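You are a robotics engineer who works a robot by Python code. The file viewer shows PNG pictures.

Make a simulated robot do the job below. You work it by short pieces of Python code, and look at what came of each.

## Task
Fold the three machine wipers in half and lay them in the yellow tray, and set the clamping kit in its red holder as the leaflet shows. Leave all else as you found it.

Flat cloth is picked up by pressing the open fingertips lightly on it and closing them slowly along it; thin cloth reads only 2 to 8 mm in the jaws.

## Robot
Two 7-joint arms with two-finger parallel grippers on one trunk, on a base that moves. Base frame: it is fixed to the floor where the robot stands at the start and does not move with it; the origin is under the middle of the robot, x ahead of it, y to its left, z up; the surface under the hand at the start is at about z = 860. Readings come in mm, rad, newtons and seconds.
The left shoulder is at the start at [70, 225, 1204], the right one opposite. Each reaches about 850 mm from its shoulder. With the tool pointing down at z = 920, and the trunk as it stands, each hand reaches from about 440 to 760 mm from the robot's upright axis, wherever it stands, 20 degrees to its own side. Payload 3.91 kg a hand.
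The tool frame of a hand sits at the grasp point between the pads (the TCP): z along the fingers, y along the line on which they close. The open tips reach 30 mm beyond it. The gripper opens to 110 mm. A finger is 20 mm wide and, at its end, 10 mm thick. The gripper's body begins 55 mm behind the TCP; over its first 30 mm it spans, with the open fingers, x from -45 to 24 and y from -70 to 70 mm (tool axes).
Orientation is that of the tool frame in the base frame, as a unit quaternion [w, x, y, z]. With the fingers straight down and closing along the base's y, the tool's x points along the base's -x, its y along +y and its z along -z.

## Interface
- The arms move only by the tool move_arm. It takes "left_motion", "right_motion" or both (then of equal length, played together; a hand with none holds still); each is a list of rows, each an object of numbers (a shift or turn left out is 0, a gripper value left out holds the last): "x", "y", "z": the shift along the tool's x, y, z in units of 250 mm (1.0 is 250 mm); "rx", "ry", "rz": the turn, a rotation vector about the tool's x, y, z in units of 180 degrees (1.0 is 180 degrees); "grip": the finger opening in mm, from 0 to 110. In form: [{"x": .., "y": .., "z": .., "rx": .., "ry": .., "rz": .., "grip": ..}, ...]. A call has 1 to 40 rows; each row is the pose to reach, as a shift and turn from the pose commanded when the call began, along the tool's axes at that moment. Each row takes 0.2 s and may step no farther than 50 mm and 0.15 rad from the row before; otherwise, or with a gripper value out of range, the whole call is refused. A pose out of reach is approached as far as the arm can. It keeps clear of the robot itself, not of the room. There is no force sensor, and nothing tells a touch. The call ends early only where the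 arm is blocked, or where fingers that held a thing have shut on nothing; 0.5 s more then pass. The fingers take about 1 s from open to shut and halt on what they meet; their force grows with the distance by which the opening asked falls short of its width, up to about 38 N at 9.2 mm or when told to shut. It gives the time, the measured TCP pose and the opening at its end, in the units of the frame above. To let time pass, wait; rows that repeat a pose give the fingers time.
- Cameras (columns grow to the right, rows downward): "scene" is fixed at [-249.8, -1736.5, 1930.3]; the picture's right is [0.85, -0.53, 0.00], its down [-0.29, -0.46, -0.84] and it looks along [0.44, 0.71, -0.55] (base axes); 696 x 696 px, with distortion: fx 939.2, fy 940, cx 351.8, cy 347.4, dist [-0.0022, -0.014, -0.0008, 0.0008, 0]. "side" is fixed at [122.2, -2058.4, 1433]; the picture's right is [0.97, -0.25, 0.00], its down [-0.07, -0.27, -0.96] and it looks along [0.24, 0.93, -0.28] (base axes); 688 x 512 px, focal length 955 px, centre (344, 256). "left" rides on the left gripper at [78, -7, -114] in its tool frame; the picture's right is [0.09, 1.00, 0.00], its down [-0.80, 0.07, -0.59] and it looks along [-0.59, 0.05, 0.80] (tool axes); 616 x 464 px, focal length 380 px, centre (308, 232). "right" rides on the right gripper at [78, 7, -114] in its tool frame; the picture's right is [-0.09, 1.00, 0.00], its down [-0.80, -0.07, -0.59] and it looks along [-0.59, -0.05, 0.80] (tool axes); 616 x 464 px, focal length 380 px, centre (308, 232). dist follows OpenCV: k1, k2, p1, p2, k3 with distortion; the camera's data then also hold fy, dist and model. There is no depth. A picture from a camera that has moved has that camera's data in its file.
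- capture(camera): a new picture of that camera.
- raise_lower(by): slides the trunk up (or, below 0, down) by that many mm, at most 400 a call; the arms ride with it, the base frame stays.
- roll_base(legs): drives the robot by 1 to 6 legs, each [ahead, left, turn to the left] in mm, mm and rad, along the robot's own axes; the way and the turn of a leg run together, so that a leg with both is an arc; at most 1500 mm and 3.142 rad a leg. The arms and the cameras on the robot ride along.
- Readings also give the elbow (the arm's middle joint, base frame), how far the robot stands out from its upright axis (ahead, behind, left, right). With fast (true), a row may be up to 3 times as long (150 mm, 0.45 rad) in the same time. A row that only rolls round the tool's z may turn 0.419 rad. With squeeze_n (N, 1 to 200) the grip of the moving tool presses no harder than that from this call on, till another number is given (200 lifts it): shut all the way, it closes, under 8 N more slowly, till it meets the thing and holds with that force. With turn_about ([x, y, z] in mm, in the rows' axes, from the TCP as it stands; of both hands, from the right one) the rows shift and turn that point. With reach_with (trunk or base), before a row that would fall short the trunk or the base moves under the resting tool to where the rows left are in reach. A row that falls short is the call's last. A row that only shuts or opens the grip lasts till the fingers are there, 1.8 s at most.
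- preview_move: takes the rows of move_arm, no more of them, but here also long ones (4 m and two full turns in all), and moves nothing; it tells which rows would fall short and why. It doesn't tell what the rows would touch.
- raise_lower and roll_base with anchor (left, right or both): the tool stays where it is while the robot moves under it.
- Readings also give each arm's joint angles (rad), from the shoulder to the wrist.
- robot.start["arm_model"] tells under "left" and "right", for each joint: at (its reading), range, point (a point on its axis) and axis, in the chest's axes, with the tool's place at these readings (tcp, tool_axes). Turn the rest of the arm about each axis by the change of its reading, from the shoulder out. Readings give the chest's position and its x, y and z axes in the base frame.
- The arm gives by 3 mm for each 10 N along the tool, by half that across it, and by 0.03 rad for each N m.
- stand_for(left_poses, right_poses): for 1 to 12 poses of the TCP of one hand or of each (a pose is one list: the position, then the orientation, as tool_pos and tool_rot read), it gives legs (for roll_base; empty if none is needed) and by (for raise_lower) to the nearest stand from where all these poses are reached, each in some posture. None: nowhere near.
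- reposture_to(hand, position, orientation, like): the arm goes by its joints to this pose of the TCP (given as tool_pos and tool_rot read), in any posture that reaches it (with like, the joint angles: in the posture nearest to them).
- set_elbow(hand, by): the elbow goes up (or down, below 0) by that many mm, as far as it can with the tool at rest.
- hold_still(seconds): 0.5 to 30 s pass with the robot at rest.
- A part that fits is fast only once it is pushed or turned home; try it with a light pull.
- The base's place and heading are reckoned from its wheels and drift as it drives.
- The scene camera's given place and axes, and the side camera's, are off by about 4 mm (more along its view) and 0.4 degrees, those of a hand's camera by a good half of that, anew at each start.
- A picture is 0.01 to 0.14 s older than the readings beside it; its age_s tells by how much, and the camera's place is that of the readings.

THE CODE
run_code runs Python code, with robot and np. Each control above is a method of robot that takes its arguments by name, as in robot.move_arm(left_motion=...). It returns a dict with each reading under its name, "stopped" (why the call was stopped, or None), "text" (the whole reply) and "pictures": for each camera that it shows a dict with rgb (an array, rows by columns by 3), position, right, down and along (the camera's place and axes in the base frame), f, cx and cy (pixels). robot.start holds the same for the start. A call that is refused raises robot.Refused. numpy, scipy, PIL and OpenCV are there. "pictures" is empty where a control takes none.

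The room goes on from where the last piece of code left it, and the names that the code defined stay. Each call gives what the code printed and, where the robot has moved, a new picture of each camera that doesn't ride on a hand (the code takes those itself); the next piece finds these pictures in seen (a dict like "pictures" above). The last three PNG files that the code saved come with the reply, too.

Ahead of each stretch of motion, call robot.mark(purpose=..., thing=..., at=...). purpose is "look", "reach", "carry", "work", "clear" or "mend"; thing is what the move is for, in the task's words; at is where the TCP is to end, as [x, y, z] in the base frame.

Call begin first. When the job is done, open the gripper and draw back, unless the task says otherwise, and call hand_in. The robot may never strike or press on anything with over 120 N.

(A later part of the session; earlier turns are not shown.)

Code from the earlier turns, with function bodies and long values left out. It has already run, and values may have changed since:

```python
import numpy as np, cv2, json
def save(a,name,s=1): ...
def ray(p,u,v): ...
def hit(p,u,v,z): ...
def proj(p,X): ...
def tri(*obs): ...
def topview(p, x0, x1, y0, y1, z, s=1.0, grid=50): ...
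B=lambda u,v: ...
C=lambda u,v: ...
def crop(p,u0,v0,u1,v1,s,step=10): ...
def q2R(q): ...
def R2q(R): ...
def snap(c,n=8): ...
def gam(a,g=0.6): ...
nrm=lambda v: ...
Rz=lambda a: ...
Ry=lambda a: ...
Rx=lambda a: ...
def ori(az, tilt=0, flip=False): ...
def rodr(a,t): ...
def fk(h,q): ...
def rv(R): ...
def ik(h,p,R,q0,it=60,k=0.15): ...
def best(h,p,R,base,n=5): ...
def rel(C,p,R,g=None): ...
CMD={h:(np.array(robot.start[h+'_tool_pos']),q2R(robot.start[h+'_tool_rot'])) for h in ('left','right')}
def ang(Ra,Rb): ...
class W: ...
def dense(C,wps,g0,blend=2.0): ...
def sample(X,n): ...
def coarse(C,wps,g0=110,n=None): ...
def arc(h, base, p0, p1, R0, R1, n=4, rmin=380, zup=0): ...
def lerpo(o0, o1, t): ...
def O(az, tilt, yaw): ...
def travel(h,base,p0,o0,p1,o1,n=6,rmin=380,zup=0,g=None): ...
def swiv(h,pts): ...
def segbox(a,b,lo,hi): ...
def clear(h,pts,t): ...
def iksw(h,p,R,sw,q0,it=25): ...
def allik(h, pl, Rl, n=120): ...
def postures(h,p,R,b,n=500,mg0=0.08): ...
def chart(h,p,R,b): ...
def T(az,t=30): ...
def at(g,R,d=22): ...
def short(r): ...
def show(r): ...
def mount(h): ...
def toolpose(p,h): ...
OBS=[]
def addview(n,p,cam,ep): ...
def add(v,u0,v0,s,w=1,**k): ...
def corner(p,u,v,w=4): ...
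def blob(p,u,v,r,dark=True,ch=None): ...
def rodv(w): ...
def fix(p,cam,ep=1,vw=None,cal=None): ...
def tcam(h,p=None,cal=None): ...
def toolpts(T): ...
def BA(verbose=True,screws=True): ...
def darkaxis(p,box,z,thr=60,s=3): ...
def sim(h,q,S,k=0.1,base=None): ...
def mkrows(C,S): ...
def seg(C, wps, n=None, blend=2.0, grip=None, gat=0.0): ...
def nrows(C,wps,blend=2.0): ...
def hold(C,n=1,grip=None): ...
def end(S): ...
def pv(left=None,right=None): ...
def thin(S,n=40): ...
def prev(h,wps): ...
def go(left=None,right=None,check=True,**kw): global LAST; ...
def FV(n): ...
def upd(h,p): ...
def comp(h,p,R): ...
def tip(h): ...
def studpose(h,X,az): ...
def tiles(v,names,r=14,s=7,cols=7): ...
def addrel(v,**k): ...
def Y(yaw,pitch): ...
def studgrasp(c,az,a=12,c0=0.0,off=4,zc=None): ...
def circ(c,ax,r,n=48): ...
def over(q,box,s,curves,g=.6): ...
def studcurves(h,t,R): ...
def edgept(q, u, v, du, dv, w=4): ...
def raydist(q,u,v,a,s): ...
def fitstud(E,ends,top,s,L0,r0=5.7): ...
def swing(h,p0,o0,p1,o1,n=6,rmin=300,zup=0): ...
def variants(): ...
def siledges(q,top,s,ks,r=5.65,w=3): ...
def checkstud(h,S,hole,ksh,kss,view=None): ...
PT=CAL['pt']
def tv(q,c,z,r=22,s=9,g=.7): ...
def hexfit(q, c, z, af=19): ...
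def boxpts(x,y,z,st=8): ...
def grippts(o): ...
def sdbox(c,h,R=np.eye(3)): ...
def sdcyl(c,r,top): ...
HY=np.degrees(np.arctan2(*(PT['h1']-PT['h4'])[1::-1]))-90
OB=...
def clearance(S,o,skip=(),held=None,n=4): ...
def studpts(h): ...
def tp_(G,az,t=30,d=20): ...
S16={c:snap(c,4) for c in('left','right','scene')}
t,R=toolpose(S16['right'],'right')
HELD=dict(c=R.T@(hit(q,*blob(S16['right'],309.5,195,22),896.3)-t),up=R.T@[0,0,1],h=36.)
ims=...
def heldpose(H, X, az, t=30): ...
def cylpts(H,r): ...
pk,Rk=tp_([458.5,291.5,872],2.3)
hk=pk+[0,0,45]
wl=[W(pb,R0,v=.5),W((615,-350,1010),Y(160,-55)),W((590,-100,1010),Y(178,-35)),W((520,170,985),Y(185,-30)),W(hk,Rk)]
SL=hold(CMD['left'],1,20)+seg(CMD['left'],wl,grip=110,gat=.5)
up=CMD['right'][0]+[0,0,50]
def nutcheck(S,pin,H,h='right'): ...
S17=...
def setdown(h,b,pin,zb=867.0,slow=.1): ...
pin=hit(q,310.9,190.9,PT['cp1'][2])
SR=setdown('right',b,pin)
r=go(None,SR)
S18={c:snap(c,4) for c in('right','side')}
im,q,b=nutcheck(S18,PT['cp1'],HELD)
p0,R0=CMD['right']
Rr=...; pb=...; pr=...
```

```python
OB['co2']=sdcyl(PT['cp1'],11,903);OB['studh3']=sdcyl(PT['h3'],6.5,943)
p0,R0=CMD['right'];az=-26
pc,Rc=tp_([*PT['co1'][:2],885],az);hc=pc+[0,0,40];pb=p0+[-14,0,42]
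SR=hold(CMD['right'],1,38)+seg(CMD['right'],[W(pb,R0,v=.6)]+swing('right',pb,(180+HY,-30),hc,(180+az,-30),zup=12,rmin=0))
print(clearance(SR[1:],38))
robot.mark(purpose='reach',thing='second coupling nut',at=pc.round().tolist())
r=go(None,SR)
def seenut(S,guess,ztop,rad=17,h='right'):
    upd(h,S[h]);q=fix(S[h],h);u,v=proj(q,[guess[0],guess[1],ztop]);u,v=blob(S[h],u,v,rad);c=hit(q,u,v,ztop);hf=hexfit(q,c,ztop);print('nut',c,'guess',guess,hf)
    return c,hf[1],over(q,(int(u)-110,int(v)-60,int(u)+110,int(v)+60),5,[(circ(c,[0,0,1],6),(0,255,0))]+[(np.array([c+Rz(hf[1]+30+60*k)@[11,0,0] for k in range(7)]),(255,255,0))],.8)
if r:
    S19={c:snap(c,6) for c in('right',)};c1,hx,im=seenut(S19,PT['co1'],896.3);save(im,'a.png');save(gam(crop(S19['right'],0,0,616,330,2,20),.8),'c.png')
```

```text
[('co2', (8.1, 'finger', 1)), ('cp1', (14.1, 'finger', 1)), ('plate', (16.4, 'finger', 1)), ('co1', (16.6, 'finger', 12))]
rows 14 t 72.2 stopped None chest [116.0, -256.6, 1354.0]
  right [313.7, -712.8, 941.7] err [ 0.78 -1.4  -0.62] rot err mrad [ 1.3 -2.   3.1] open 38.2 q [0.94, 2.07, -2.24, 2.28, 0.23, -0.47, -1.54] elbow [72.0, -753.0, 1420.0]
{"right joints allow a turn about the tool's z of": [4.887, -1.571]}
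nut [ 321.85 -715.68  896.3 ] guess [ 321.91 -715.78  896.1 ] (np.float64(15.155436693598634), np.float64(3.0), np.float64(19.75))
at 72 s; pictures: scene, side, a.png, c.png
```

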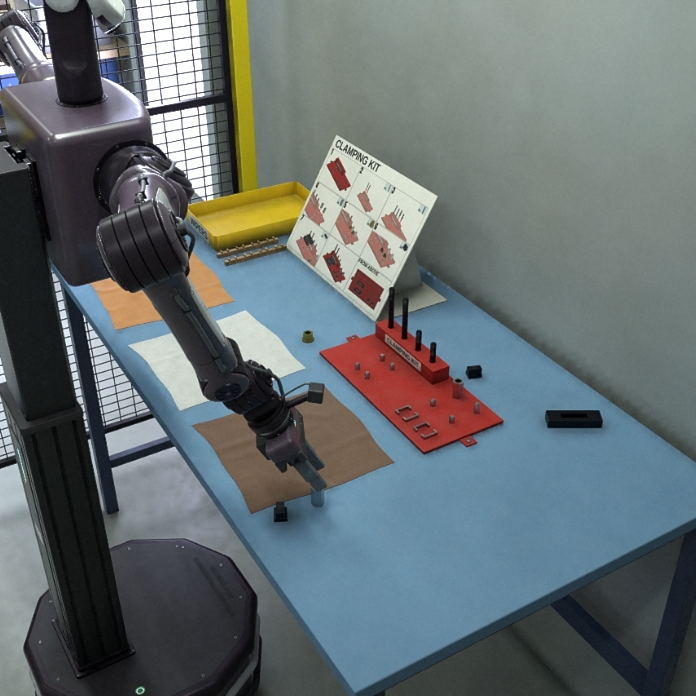

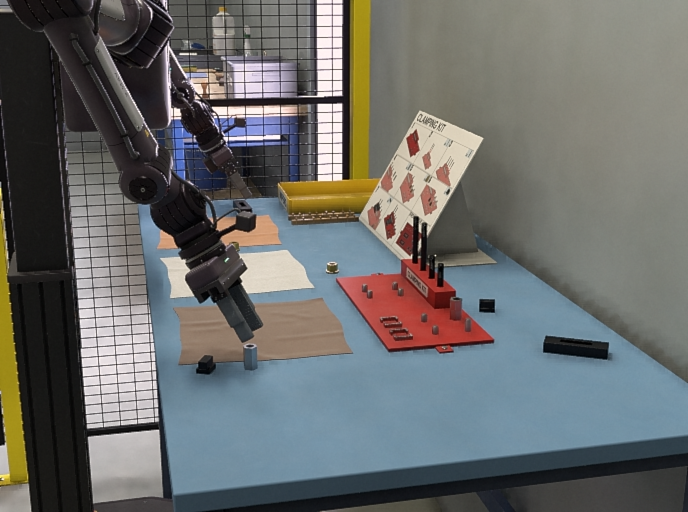

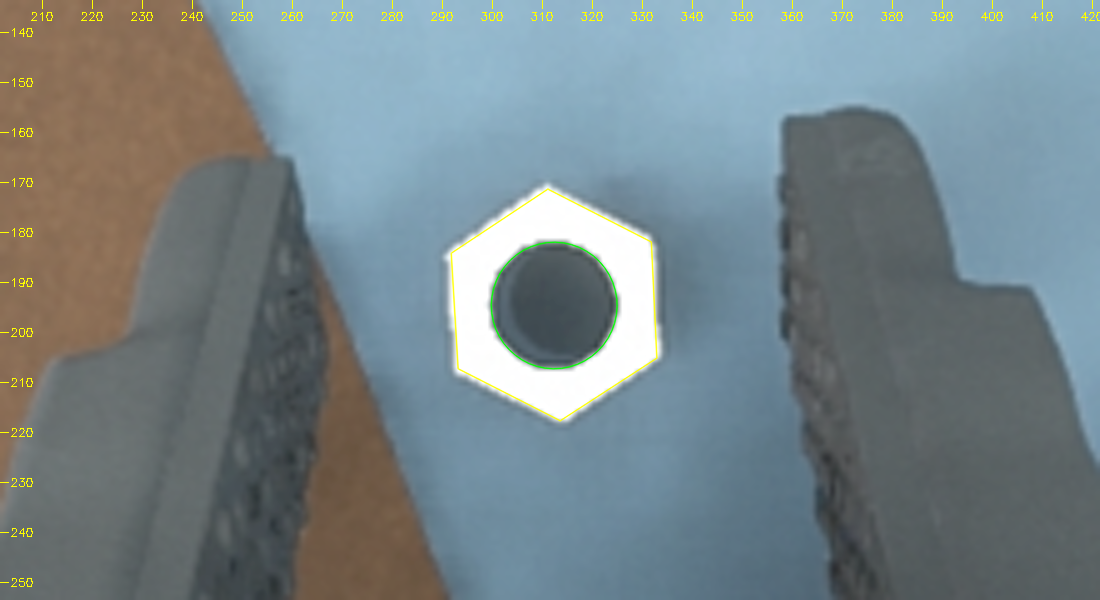

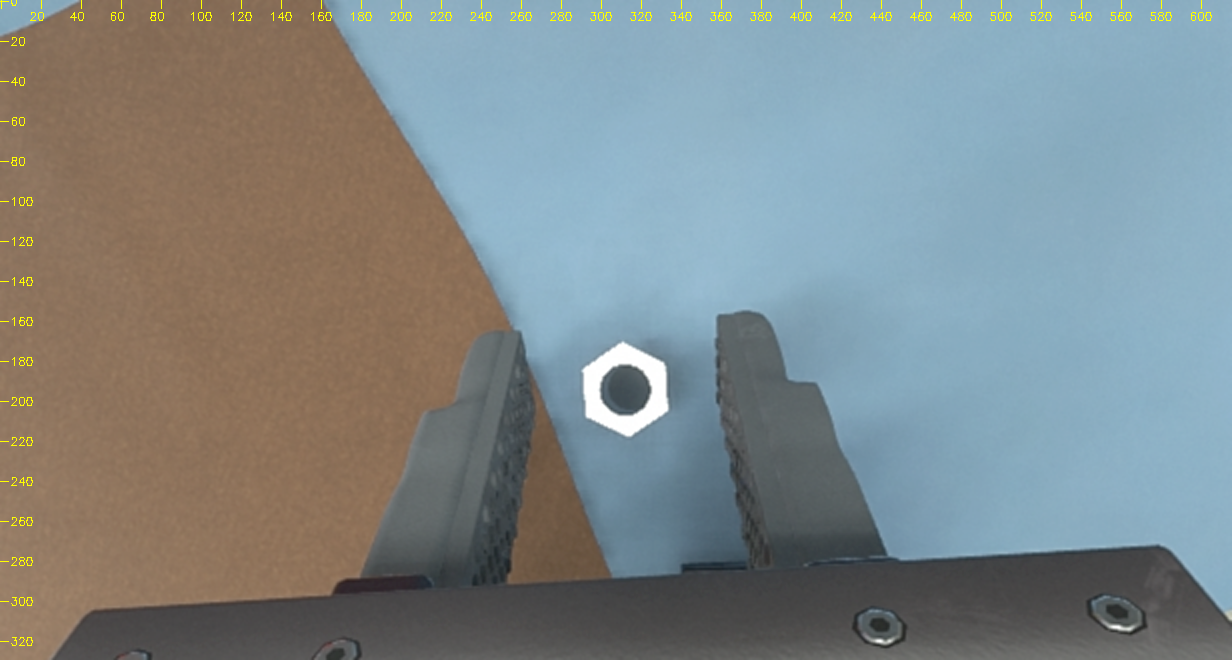

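```python
def grab(h,pc,Rc,thing):
    p,R_=comp(h,pc,Rc);S=seg(CMD[h],[W(p+[0,0,14],R_,v=.45),W(p,R_,v=.2)])
    robot.mark(purpose='reach',thing=thing,at=np.round(pc).tolist())
    return go(**{h:S+hold(end(S),1,0)})
def inhand(h,guess,ztop,hh,rad=22):
    s=snap(h,4);t,R=upd(h,s);q=fix(s,h);u,v=blob(s,*proj(q,[guess[0],guess[1],ztop]),rad)
    H=dict(c=R.T@(hit(q,u,v,ztop)-t),up=R.T@[0,0,1],h=hh);print('held',H,'px',round(u,1),round(v,1));return H
pc,Rc=tp_([*c1[:2],885],-27)
r=grab('right',pc,Rc,'second coupling nut');assert 17<r['right_opening']<20
HELD=inhand('right',c1,896.3,36.)
pr,Rr=heldpose(HELD,PT['cp2']+[.6,.5,7],HY);up=CMD['right'][0]+[5,0,50]
SR=seg(CMD['right'],[W(up,CMD['right'][1],v=.6),W(pr+[-30,-4,20],Rr),W(pr,Rr,v=.35)])
print(clearance(SR[3:],18,skip=('co1',),held=cylpts(HELD,11)))
robot.mark(purpose='carry',thing='second coupling nut',at=pr.round().tolist())
r=go(None,SR)
if r:
    S20={c:snap(c,6) for c in('right',)};im,q,b=nutcheck(S20,PT['cp2'],HELD);save(im,'a.png');save(gam(crop(S20['right'],0,0,616,330,2,20),.8),'c.png')
```

```text
rows 6 t 74.4 stopped None chest [116.1, -256.7, 1354.1]
  right [313.5, -711.3, 901.1] err [ 0.79 -0.99 -1.15] rot err mrad [ 1.8 -1.3 -4. ] open 18.2 q [0.77, 1.83, -2.21, 2.17, 0.41, -0.53, -1.46] elbow [132.0, -776.0, 1391.0]
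{"right joints allow a turn about the tool's z of": [4.538, -1.571]}
held {'c': array([ 6.09, -0.07,  9.95]), 'up': array([ 0.5 , -0.  , -0.87]), 'h': 36.0} px 309.4 193.8
[('cp2', (8.7, 'held', 11)), ('co2', (28.9, 'finger', 11)), ('plate', (29.6, 'held', 11)), ('fp2', (33.6, 'held', 8))]
rows 14 t 77.7 stopped None chest [118.2, -256.6, 1353.4]
  right [684.3, -665.7, 936.7] err [ 0.15 -0.07 -0.99] rot err mrad [-3.3 -0.4 -1.1] open 18.2 q [1.1, 1.17, -1.57, 1.48, -0.6, -0.27, -1.38] elbow [305.0, -750.0, 1292.0]
{"right joints allow a turn about the tool's z of": [6.283, -1.745]}
bottom [ 693.66 -665.71  895.78] pin [ 693.79 -666.25  889.09] diff [ 0.13 -0.54]
at 78 s; pictures: scene, side, a.png, c.png
```

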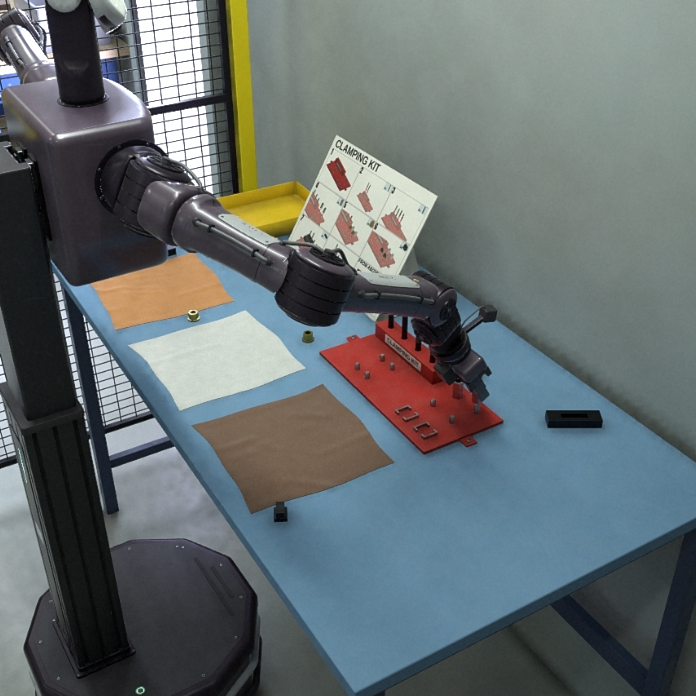

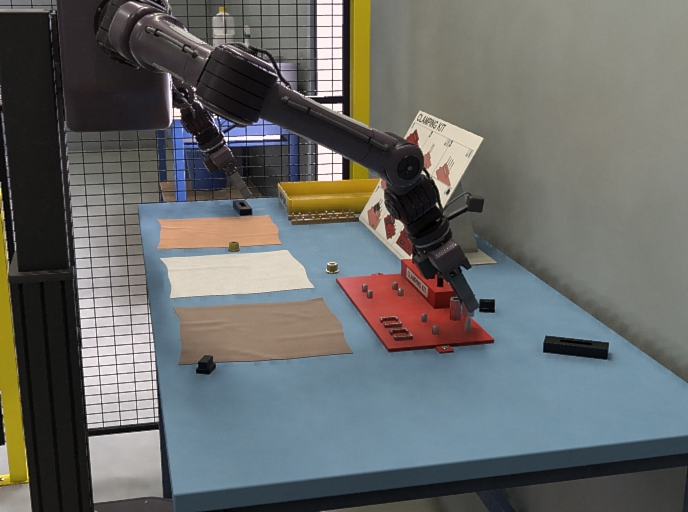

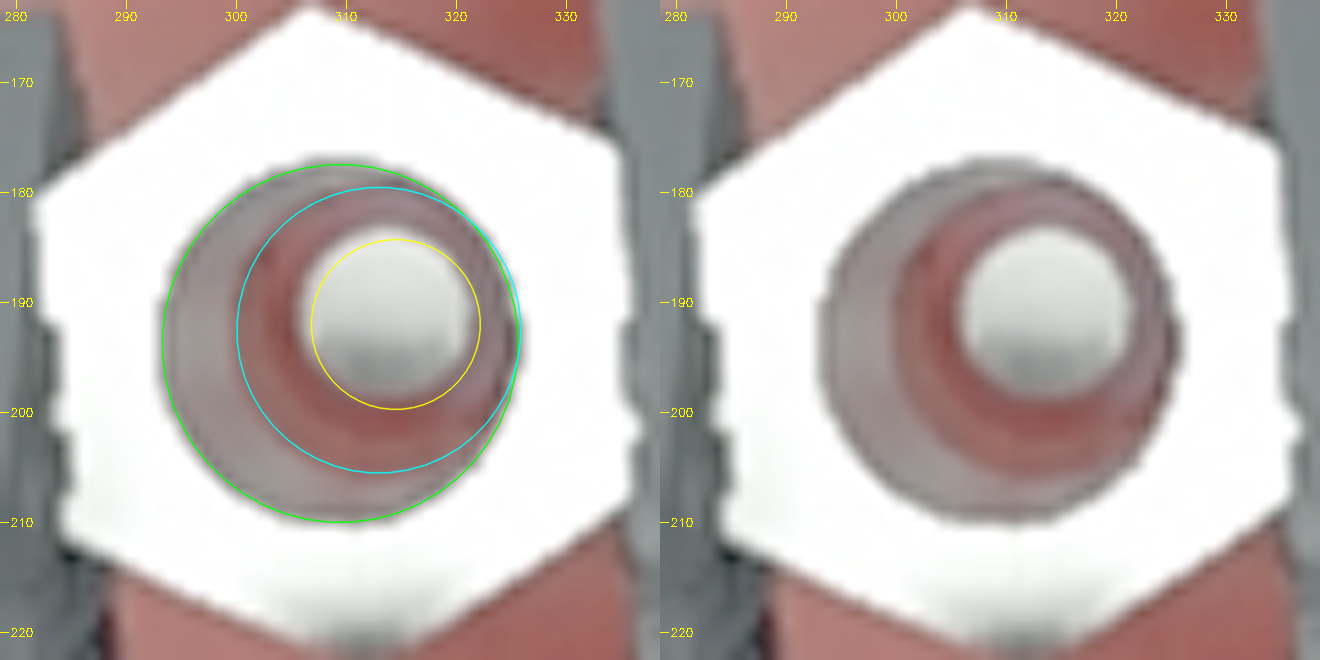

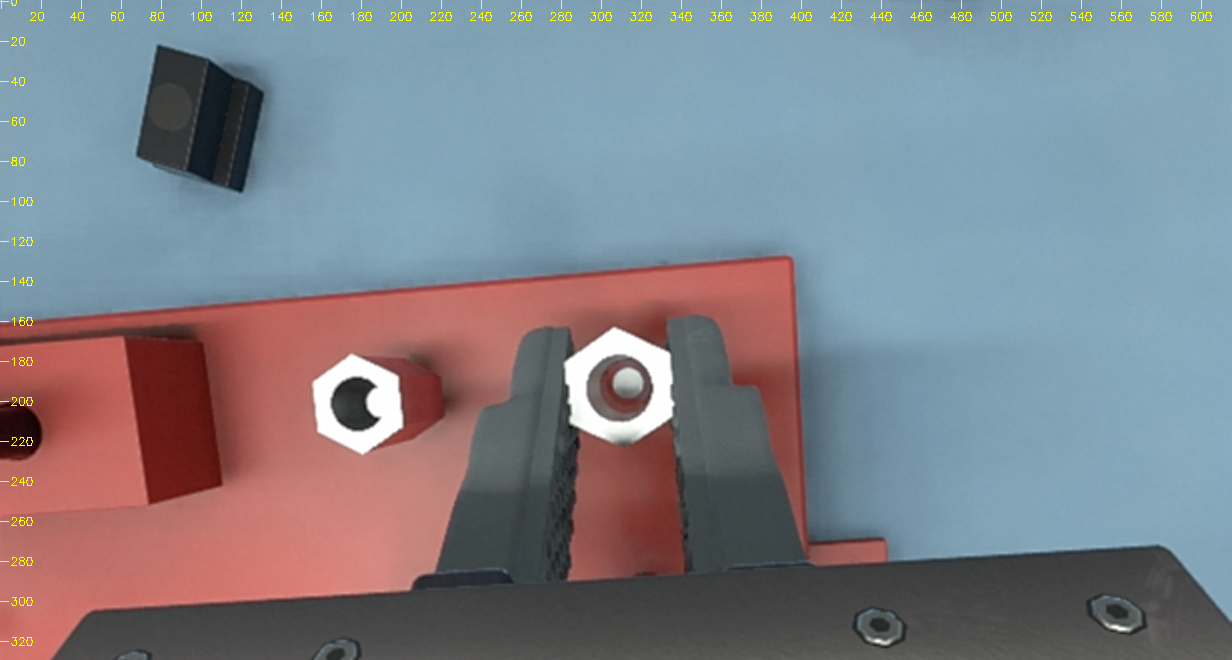

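```python
addview('R20',S20['right'],'right',1);OBS.append(['R20','cp2',313.6,191.0,1])
pin=hit(q,313.6,191.0,PT['cp2'][2]);print(pin-b)
SR=setdown('right',b,pin,868.0)
robot.mark(purpose='carry',thing='second coupling nut onto its pin',at=end(SR)[0].round().tolist())
r=go(None,SR)
S21={c:snap(c,3) for c in('right',)};im,q,b=nutcheck(S21,PT['cp2'],HELD);save(im[:,:660],'a.png')
assert b[2]<869.5 and np.hypot(*(np.array(blob(S21['right'],311,193,24,ch=2))-[309.4,193.8]))<8
OB['co1']=sdcyl(PT['cp2'],11,903)
p0,R0=CMD['right'];az=-4
pc,Rc=tp_([*PT['fn2'][:2],880],az);hc=pc+[0,0,36];pb=p0+[-25,0,48]
SR=hold(CMD['right'],1,38)+seg(CMD['right'],[W(pb,R0,v=.6),W((600,-520,975),R0),W(hc+[5,-40,18],Rc),W(hc,Rc,v=.7)])
print(clearance(SR[1:],38))
robot.mark(purpose='reach',thing='flange nut',at=pc.round().tolist())
r=go(None,SR)
if r:
    S22={c:snap(c,6) for c in('right',)};c1,hx,im=seenut(S22,PT['fn2'],878.2,16);save(im,'b.png')
```

```text
[ 0.63 -0.18 -6.69]
rows 6 t 79.2 stopped None chest [118.3, -256.5, 1353.4]
  right [684.7, -666.3, 909.0] err [-0.08 -0.49 -0.9 ] rot err mrad [-1.4 -2.4 -0.6] open 18.2 q [1.06, 1.12, -1.59, 1.41, -0.53, -0.26, -1.4] elbow [312.0, -744.0, 1281.0]
{"right joints allow a turn about the tool's z of": [6.283, -1.745]}
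bottom [ 694.15 -666.27  868.09] pin [ 693.79 -666.25  889.09] diff [-0.36  0.02]
[('co1', (8.8, 'finger', 1)), ('co2', (13.1, 'finger', 1)), ('cp2', (14.8, 'finger', 1)), ('plate', (17.7, 'finger', 1))]
rows 15 t 83.6 stopped None chest [118.3, -254.1, 1353.8]
  right [548.2, -268.7, 931.9] err [-0.03 -0.64 -1.42] rot err mrad [-7.2 -2.5  3.7] open 38.2 q [0.97, 0.33, -1.54, 1.72, -1.32, -1.1, -0.27] elbow [424.0, -561.0, 1191.0]
{"right joints allow a turn about the tool's z of": [6.283, -3.491]}
nut [ 557.58 -268.32  878.2 ] guess [ 558.21 -268.76  877.9 ] (np.float64(10.668086085844974), np.float64(25.0), np.float64(19.25))
at 84 s; pictures: scene, side, a.png, b.png
```

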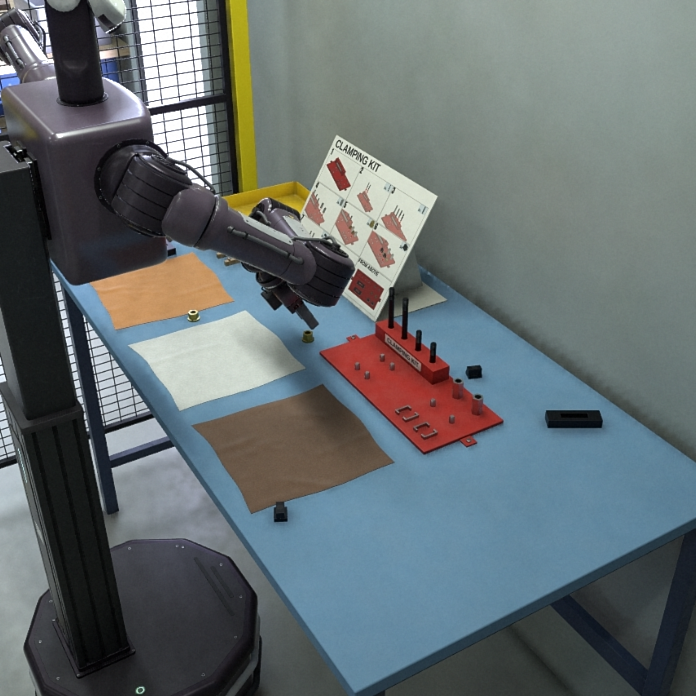

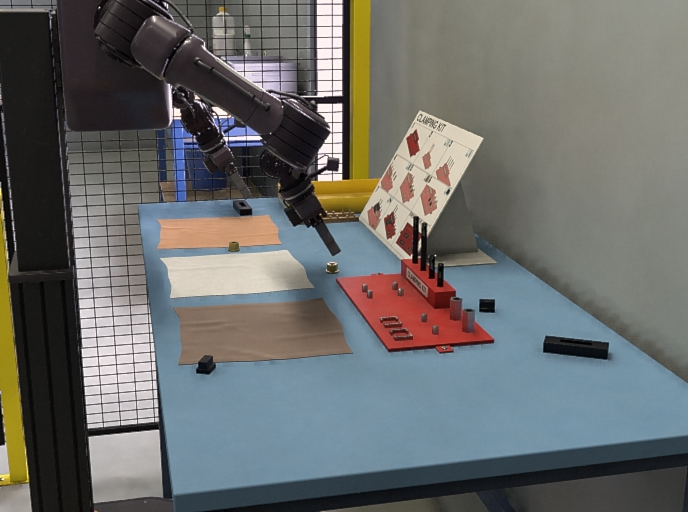

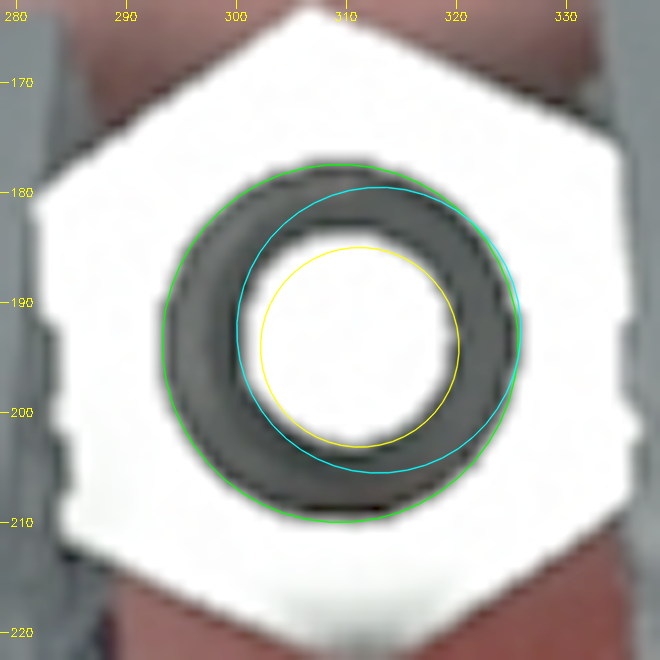

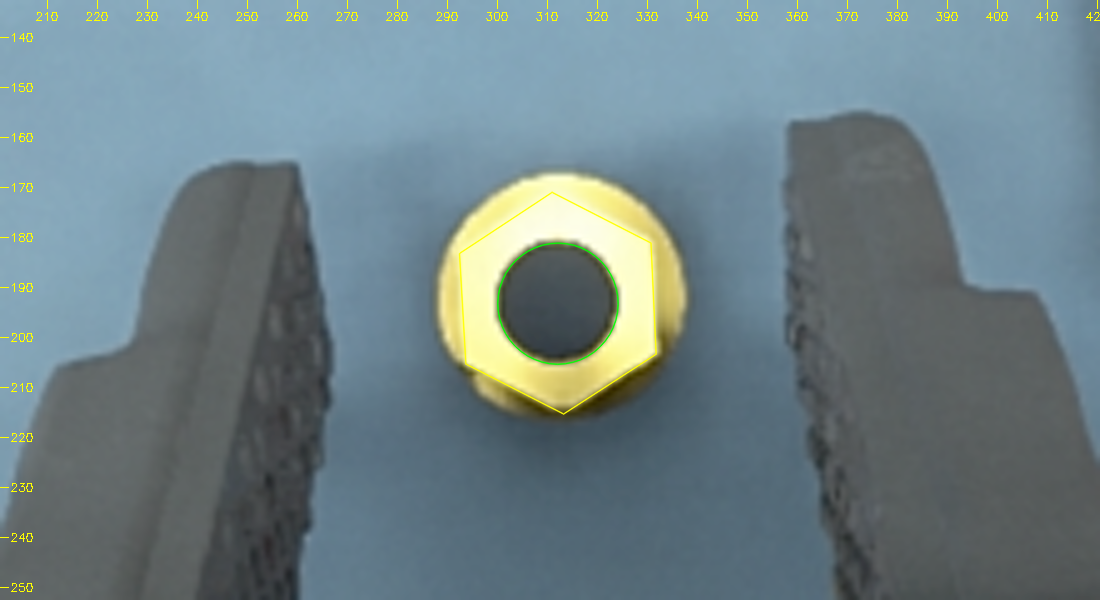

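```python
pc,Rc=tp_([*c1[:2],880.2],-5)
r=grab('right',pc,Rc,'flange nut');assert 17<r['right_opening']<20
HELD=inhand('right',c1,878.2,17.9,20)
pr,Rr=heldpose(HELD,PT['fp2']+[.5,.3,7],HY);up=CMD['right'][0]+[3,-5,48]
SR=seg(CMD['right'],[W(up,CMD['right'][1],v=.6),W(pr+[-10,40,22],Rr),W(pr,Rr,v=.4)])
print(clearance(SR[3:],18,skip=('fn2',),held=cylpts(HELD,13)))
robot.mark(purpose='carry',thing='flange nut',at=pr.round().tolist())
r=go(None,SR)
if r:
    S23={c:snap(c,6) for c in('right',)};im,q,b=nutcheck(S23,PT['fp2'],HELD);save(im,'a.png');save(gam(crop(S23['right'],0,0,616,330,2,20),.8),'c.png')
```

```text
rows 6 t 85.6 stopped None chest [118.3, -254.2, 1353.8]
  right [548.2, -268.4, 897.1] err [-0.1  -1.2  -1.12] rot err mrad [-1.1 -1.9  0.6] open 18.2 q [0.97, 0.34, -1.64, 1.66, -1.1, -1.09, -0.39] elbow [422.0, -563.0, 1189.0]
{"right joints allow a turn about the tool's z of": [6.283, -3.491]}
held {'c': array([-0.52, -0.08, 22.35]), 'up': array([ 0.5 , -0.01, -0.87]), 'h': 17.9} px 310.8 192.1
[('fp2', (9.9, 'held', 11)), ('plate', (21.9, 'held', 12)), ('fp1', (26.6, 'held', 9)), ('cf1', (28.0, 'held', 4))]
rows 15 t 89.8 stopped None chest [117.9, -256.6, 1352.8]
  right [626.9, -665.8, 925.7] err [ 0.22 -0.8  -0.28] rot err mrad [-2.4  0.2 -1.5] open 18.2 q [1.1, 1.31, -1.68, 1.67, -0.49, -0.31, -1.36] elbow [269.0, -767.0, 1307.0]
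{"right joints allow a turn about the tool's z of": [4.538, -1.745]}
bottom [ 636.83 -665.72  888.78] pin [ 636.87 -665.31  881.45] diff [0.05 0.41]
at 90 s; pictures: scene, side, a.png, c.png
```

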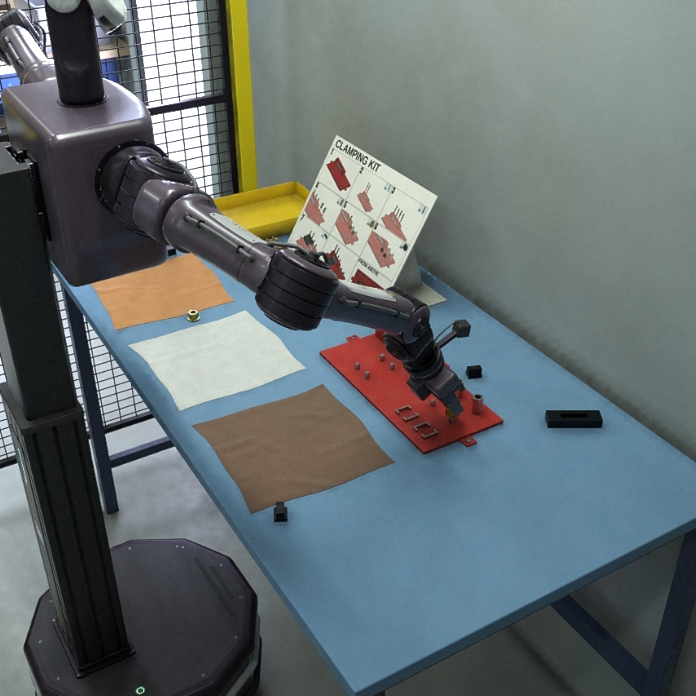

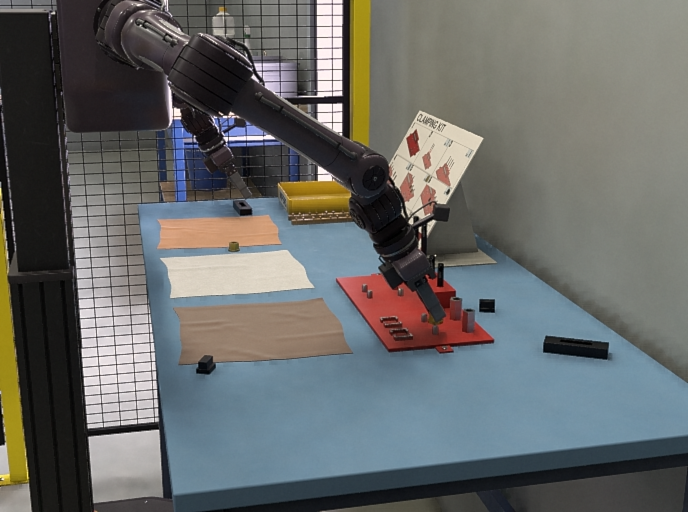

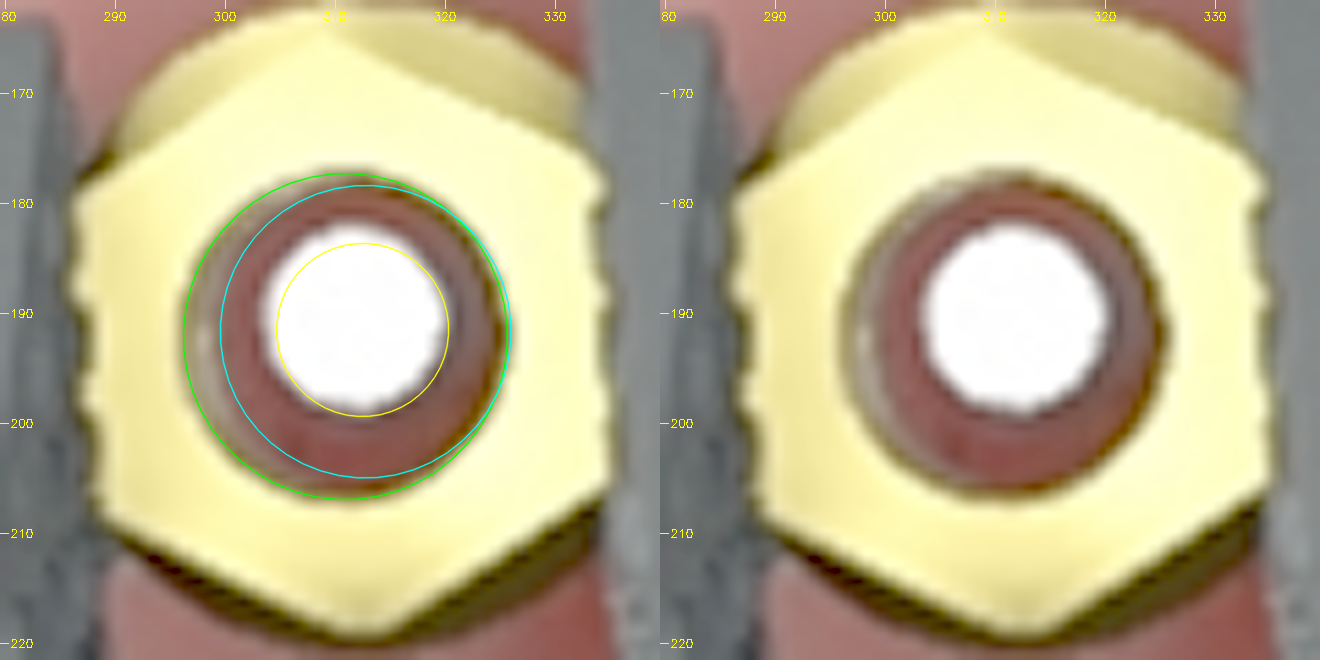

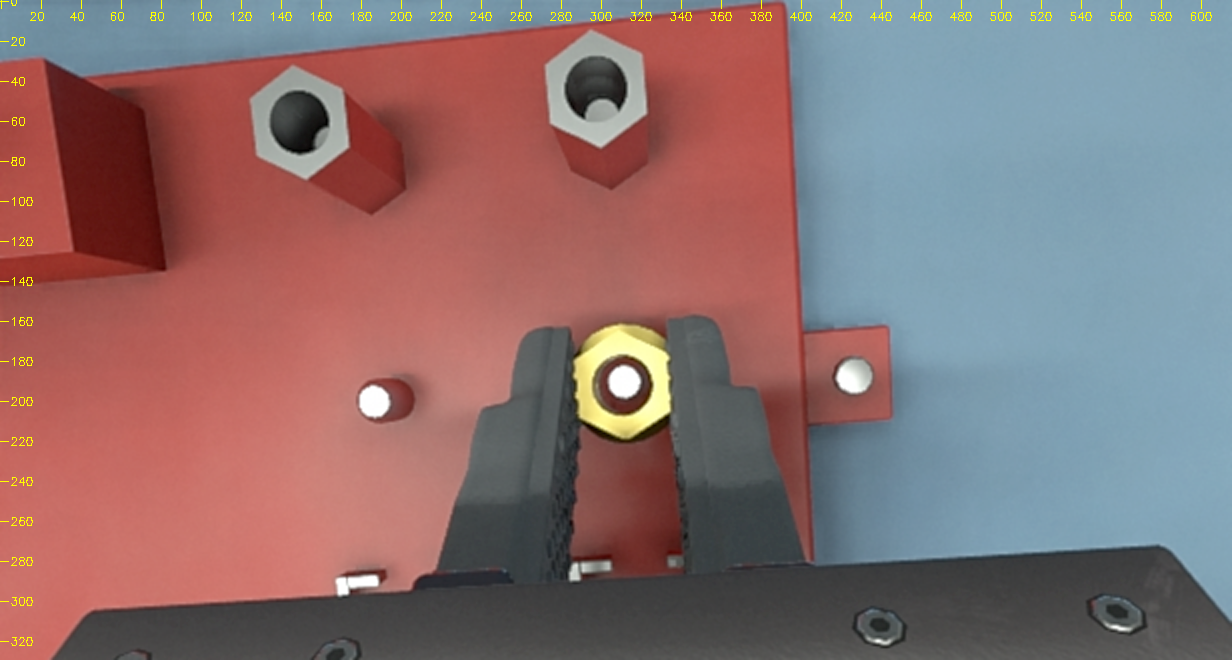

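```python
addview('R23',S23['right'],'right',1);OBS.append(['R23','fp2',311.6,190.3,1]);OBS.append(['R23','fp1',*blob(S23['right'],186.5,199.5,11,False,ch=2),1]);OBS.append(['R23','s2',*blob(S23['right'],426,186.5,12,False,ch=2),1])
pin=hit(q,311.6,190.3,PT['fp2'][2]);print(pin-b)
SR=setdown('right',b,pin,867.7)
robot.mark(purpose='carry',thing='flange nut onto its pin',at=end(SR)[0].round().tolist())
r=go(None,SR)
S24={c:snap(c,3) for c in('right',)};im,q,b=nutcheck(S24,PT['fp2'],HELD);save(im[:,:660],'a.png')
OB['fn2']=sdcyl(PT['fp2'],13,885)
p0,R0=CMD['right'];pb=p0+[-15,3,42]
for az in(43,103):
    pc,Rc=tp_([*PT['fn1'][:2],880.2],az);hc=pc+[0,0,36]
    w=[W(pb,R0,v=.6)]+swing('right',pb,(180+HY,-30),hc,(180+az,-30),zup=15,rmin=380)+[W(pc,Rc),W(hc,Rc)]
    pr,Rr=tp_([638,-605,910],HY);w+=swing('right',hc,(180+az,-30),pr,(180+HY,-30),zup=15,rmin=380)
    print(az,prev('right',w)[:200])
```

```text
[ 0.63  0.75 -7.34]
rows 6 t 91.9 stopped None chest [117.9, -256.5, 1352.8]
  right [627.3, -665.1, 904.8] err [-0.01 -0.84 -0.09] rot err mrad [-2.4  0.2 -1.5] open 18.2 q [1.06, 1.27, -1.69, 1.62, -0.44, -0.3, -1.38] elbow [276.0, -763.0, 1298.0]
{"right joints allow a turn about the tool's z of": [4.538, -1.745]}
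bottom [ 637.23 -664.84  867.99] pin [ 636.87 -665.31  881.45] diff [-0.36 -0.47]
43 OK
103 OK
at 92 s; pictures: scene, side, a.png
```

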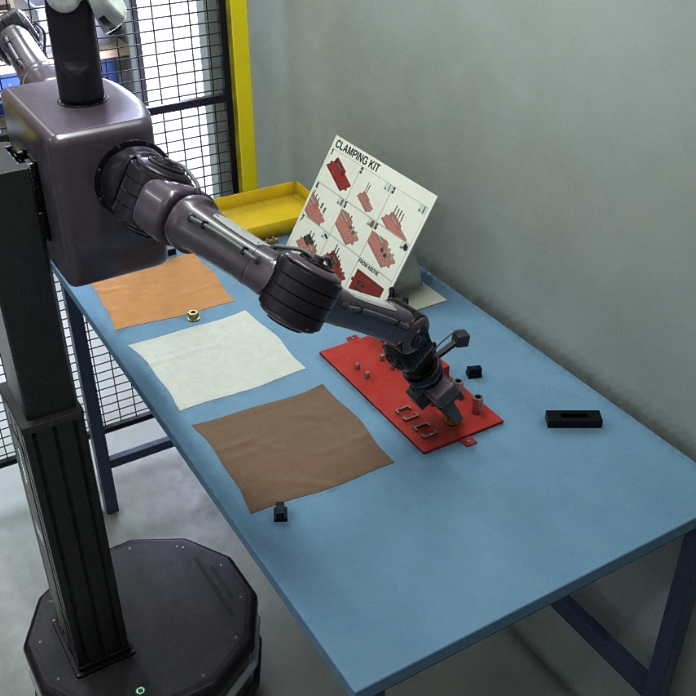

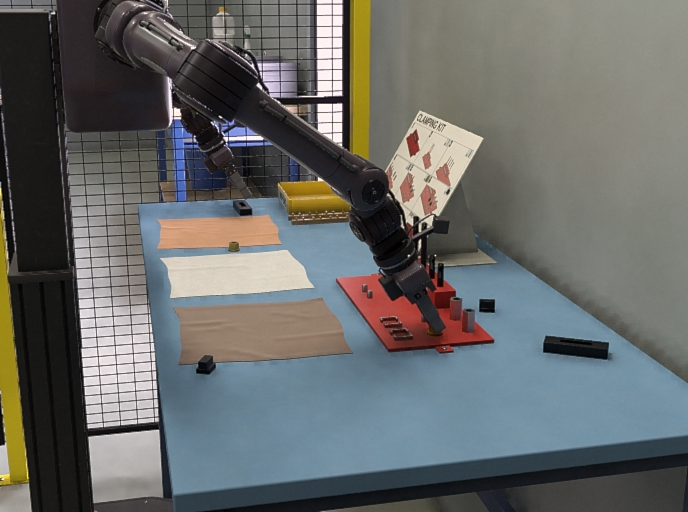

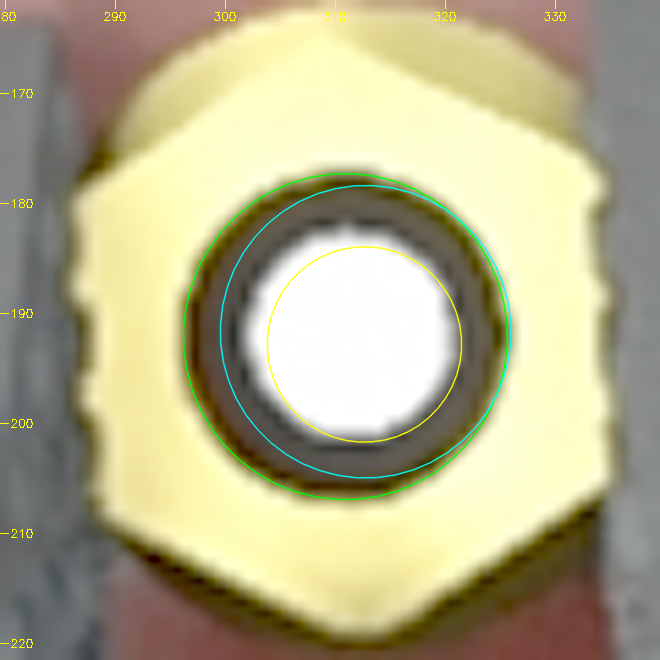

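```python
az=43;pc,Rc=tp_([*PT['fn1'][:2],880.2],az);hc=pc+[0,0,36]
SR=hold(CMD['right'],1,38)+seg(CMD['right'],[W(pb,R0,v=.6)]+swing('right',pb,(180+HY,-30),hc,(180+az,-30),zup=15,rmin=380))
print(clearance(SR[1:],38))
robot.mark(purpose='reach',thing='second flange nut',at=pc.round().tolist())
r=go(None,SR)
if r:
    S25={c:snap(c,6) for c in('right',)};c1,hx,im=seenut(S25,PT['fn1'],878.2,16);save(im,'b.png')
```

```text
[('fn2', (5.6, 'finger', 1)), ('plate', (13.1, 'finger', 1)), ('fp2', (13.6, 'finger', 1)), ('table', (19.3, 'finger', 1))]
rows 19 t 96.6 stopped None chest [117.7, -253.5, 1354.0]
  right [380.5, -69.6, 932.0] err [ 0.22 -0.51 -1.52] rot err mrad [2.3 0.1 1. ] open 38.2 q [0.87, -0.04, -1.73, 1.71, -0.97, -1.11, -1.0] elbow [411.0, -449.0, 1159.0]
{"right joints allow a turn about the tool's z of": [4.887, -1.745]}
nut [387.09 -62.62 878.2 ] guess [387.59 -62.27 878.56] (np.float64(4.062830020435365), np.float64(10.0), np.float64(19.5))
at 97 s; pictures: scene, side, b.png
```

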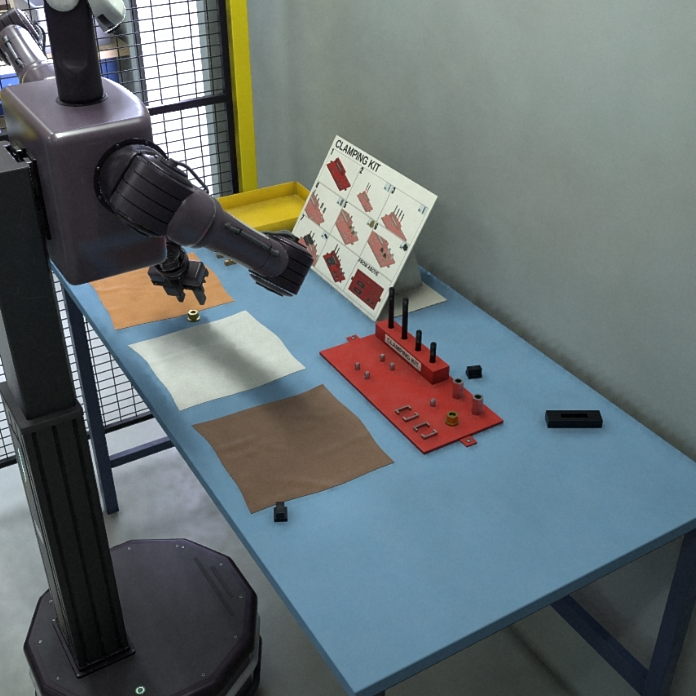

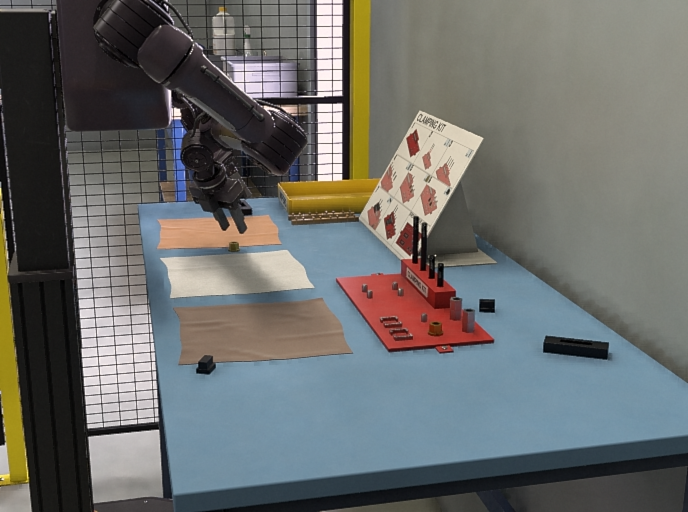

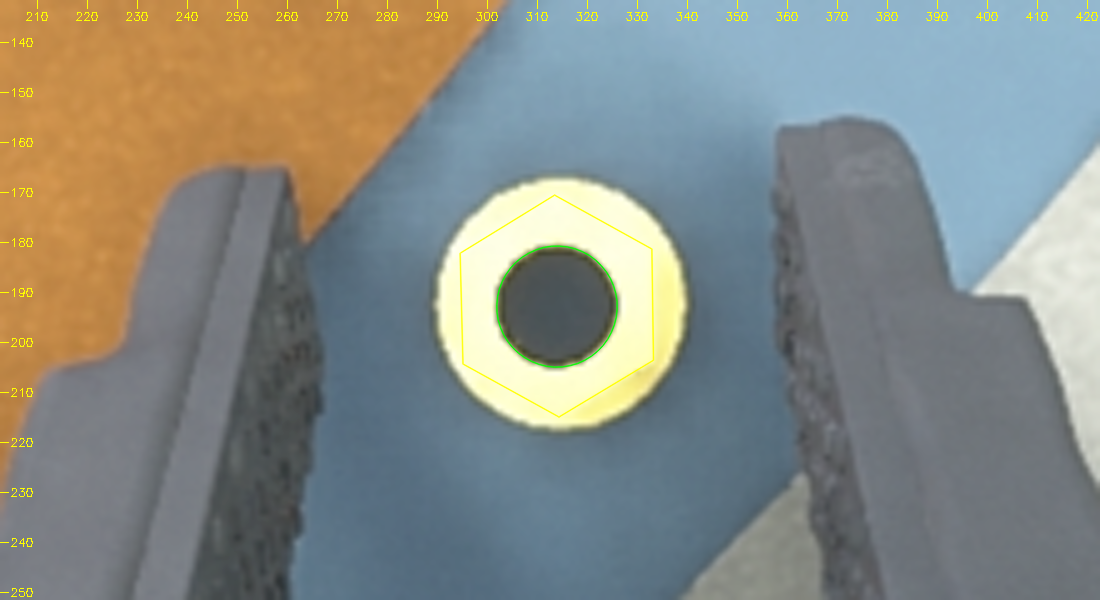

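```python
pc,Rc=tp_([*c1[:2],880.2],42.5)
r=grab('right',pc,Rc,'second flange nut');assert 17<r['right_opening']<20
HELD=inhand('right',c1,878.2,17.9,20)
pr,Rr=heldpose(HELD,PT['fp1']+[.6,.8,7],HY);up=CMD['right'][0]+[8,-8,48]
SR=seg(CMD['right'],[W(up,CMD['right'][1],v=.6)]+swing('right',up,(222.5,-30),pr+[-15,30,22],(180+HY,-30),zup=8,rmin=380)+[W(pr,Rr,v=.4)])
print(clearance(SR[3:],18,skip=('fn1',),held=cylpts(HELD,13)))
robot.mark(purpose='carry',thing='second flange nut',at=pr.round().tolist())
r=go(None,SR)
if r:
    S26={c:snap(c,6) for c in('right','scene')};im,q,b=nutcheck(S26,PT['fp1'],HELD);save(im,'a.png');save(gam(crop(S26['right'],0,0,616,330,2,20),.8),'c.png')
```

```text
rows 6 t 98.6 stopped None chest [117.8, -253.2, 1354.0]
  right [380.2, -69.1, 897.1] err [ 0.1  -0.27 -1.25] rot err mrad [-2.5  0.7  0.8] open 18.2 q [0.9, -0.06, -1.86, 1.64, -0.79, -1.06, -1.04] elbow [415.0, -444.0, 1165.0]
{"right joints allow a turn about the tool's z of": [4.538, -1.222]}
held {'c': array([-0.91, -0.03, 21.93]), 'up': array([ 0.5 ,  0.  , -0.87]), 'h': 17.9} px 311.0 193.5
[('fp1', (9.9, 'held', 16)), ('plate', (21.9, 'held', 16)), ('table', (28.1, 'held', 16)), ('fn2', (29.6, 'finger', 16))]
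rows 19 t 102.8 stopped None chest [118.0, -256.3, 1354.1]
  right [628.5, -605.3, 924.6] err [ 0.12 -1.09 -1.14] rot err mrad [-1.3 -1.1 -1.6] open 18.2 q [1.03, 1.23, -1.59, 1.74, -0.55, -0.46, -1.29] elbow [287.0, -758.0, 1292.0]
{"right joints allow a turn about the tool's z of": [6.283, -1.745]}
bottom [ 637.81 -605.22  887.8 ] pin [ 637.9  -605.24  881.36] diff [ 0.08 -0.02]
at 103 s; pictures: scene, side, a.png, c.png
```

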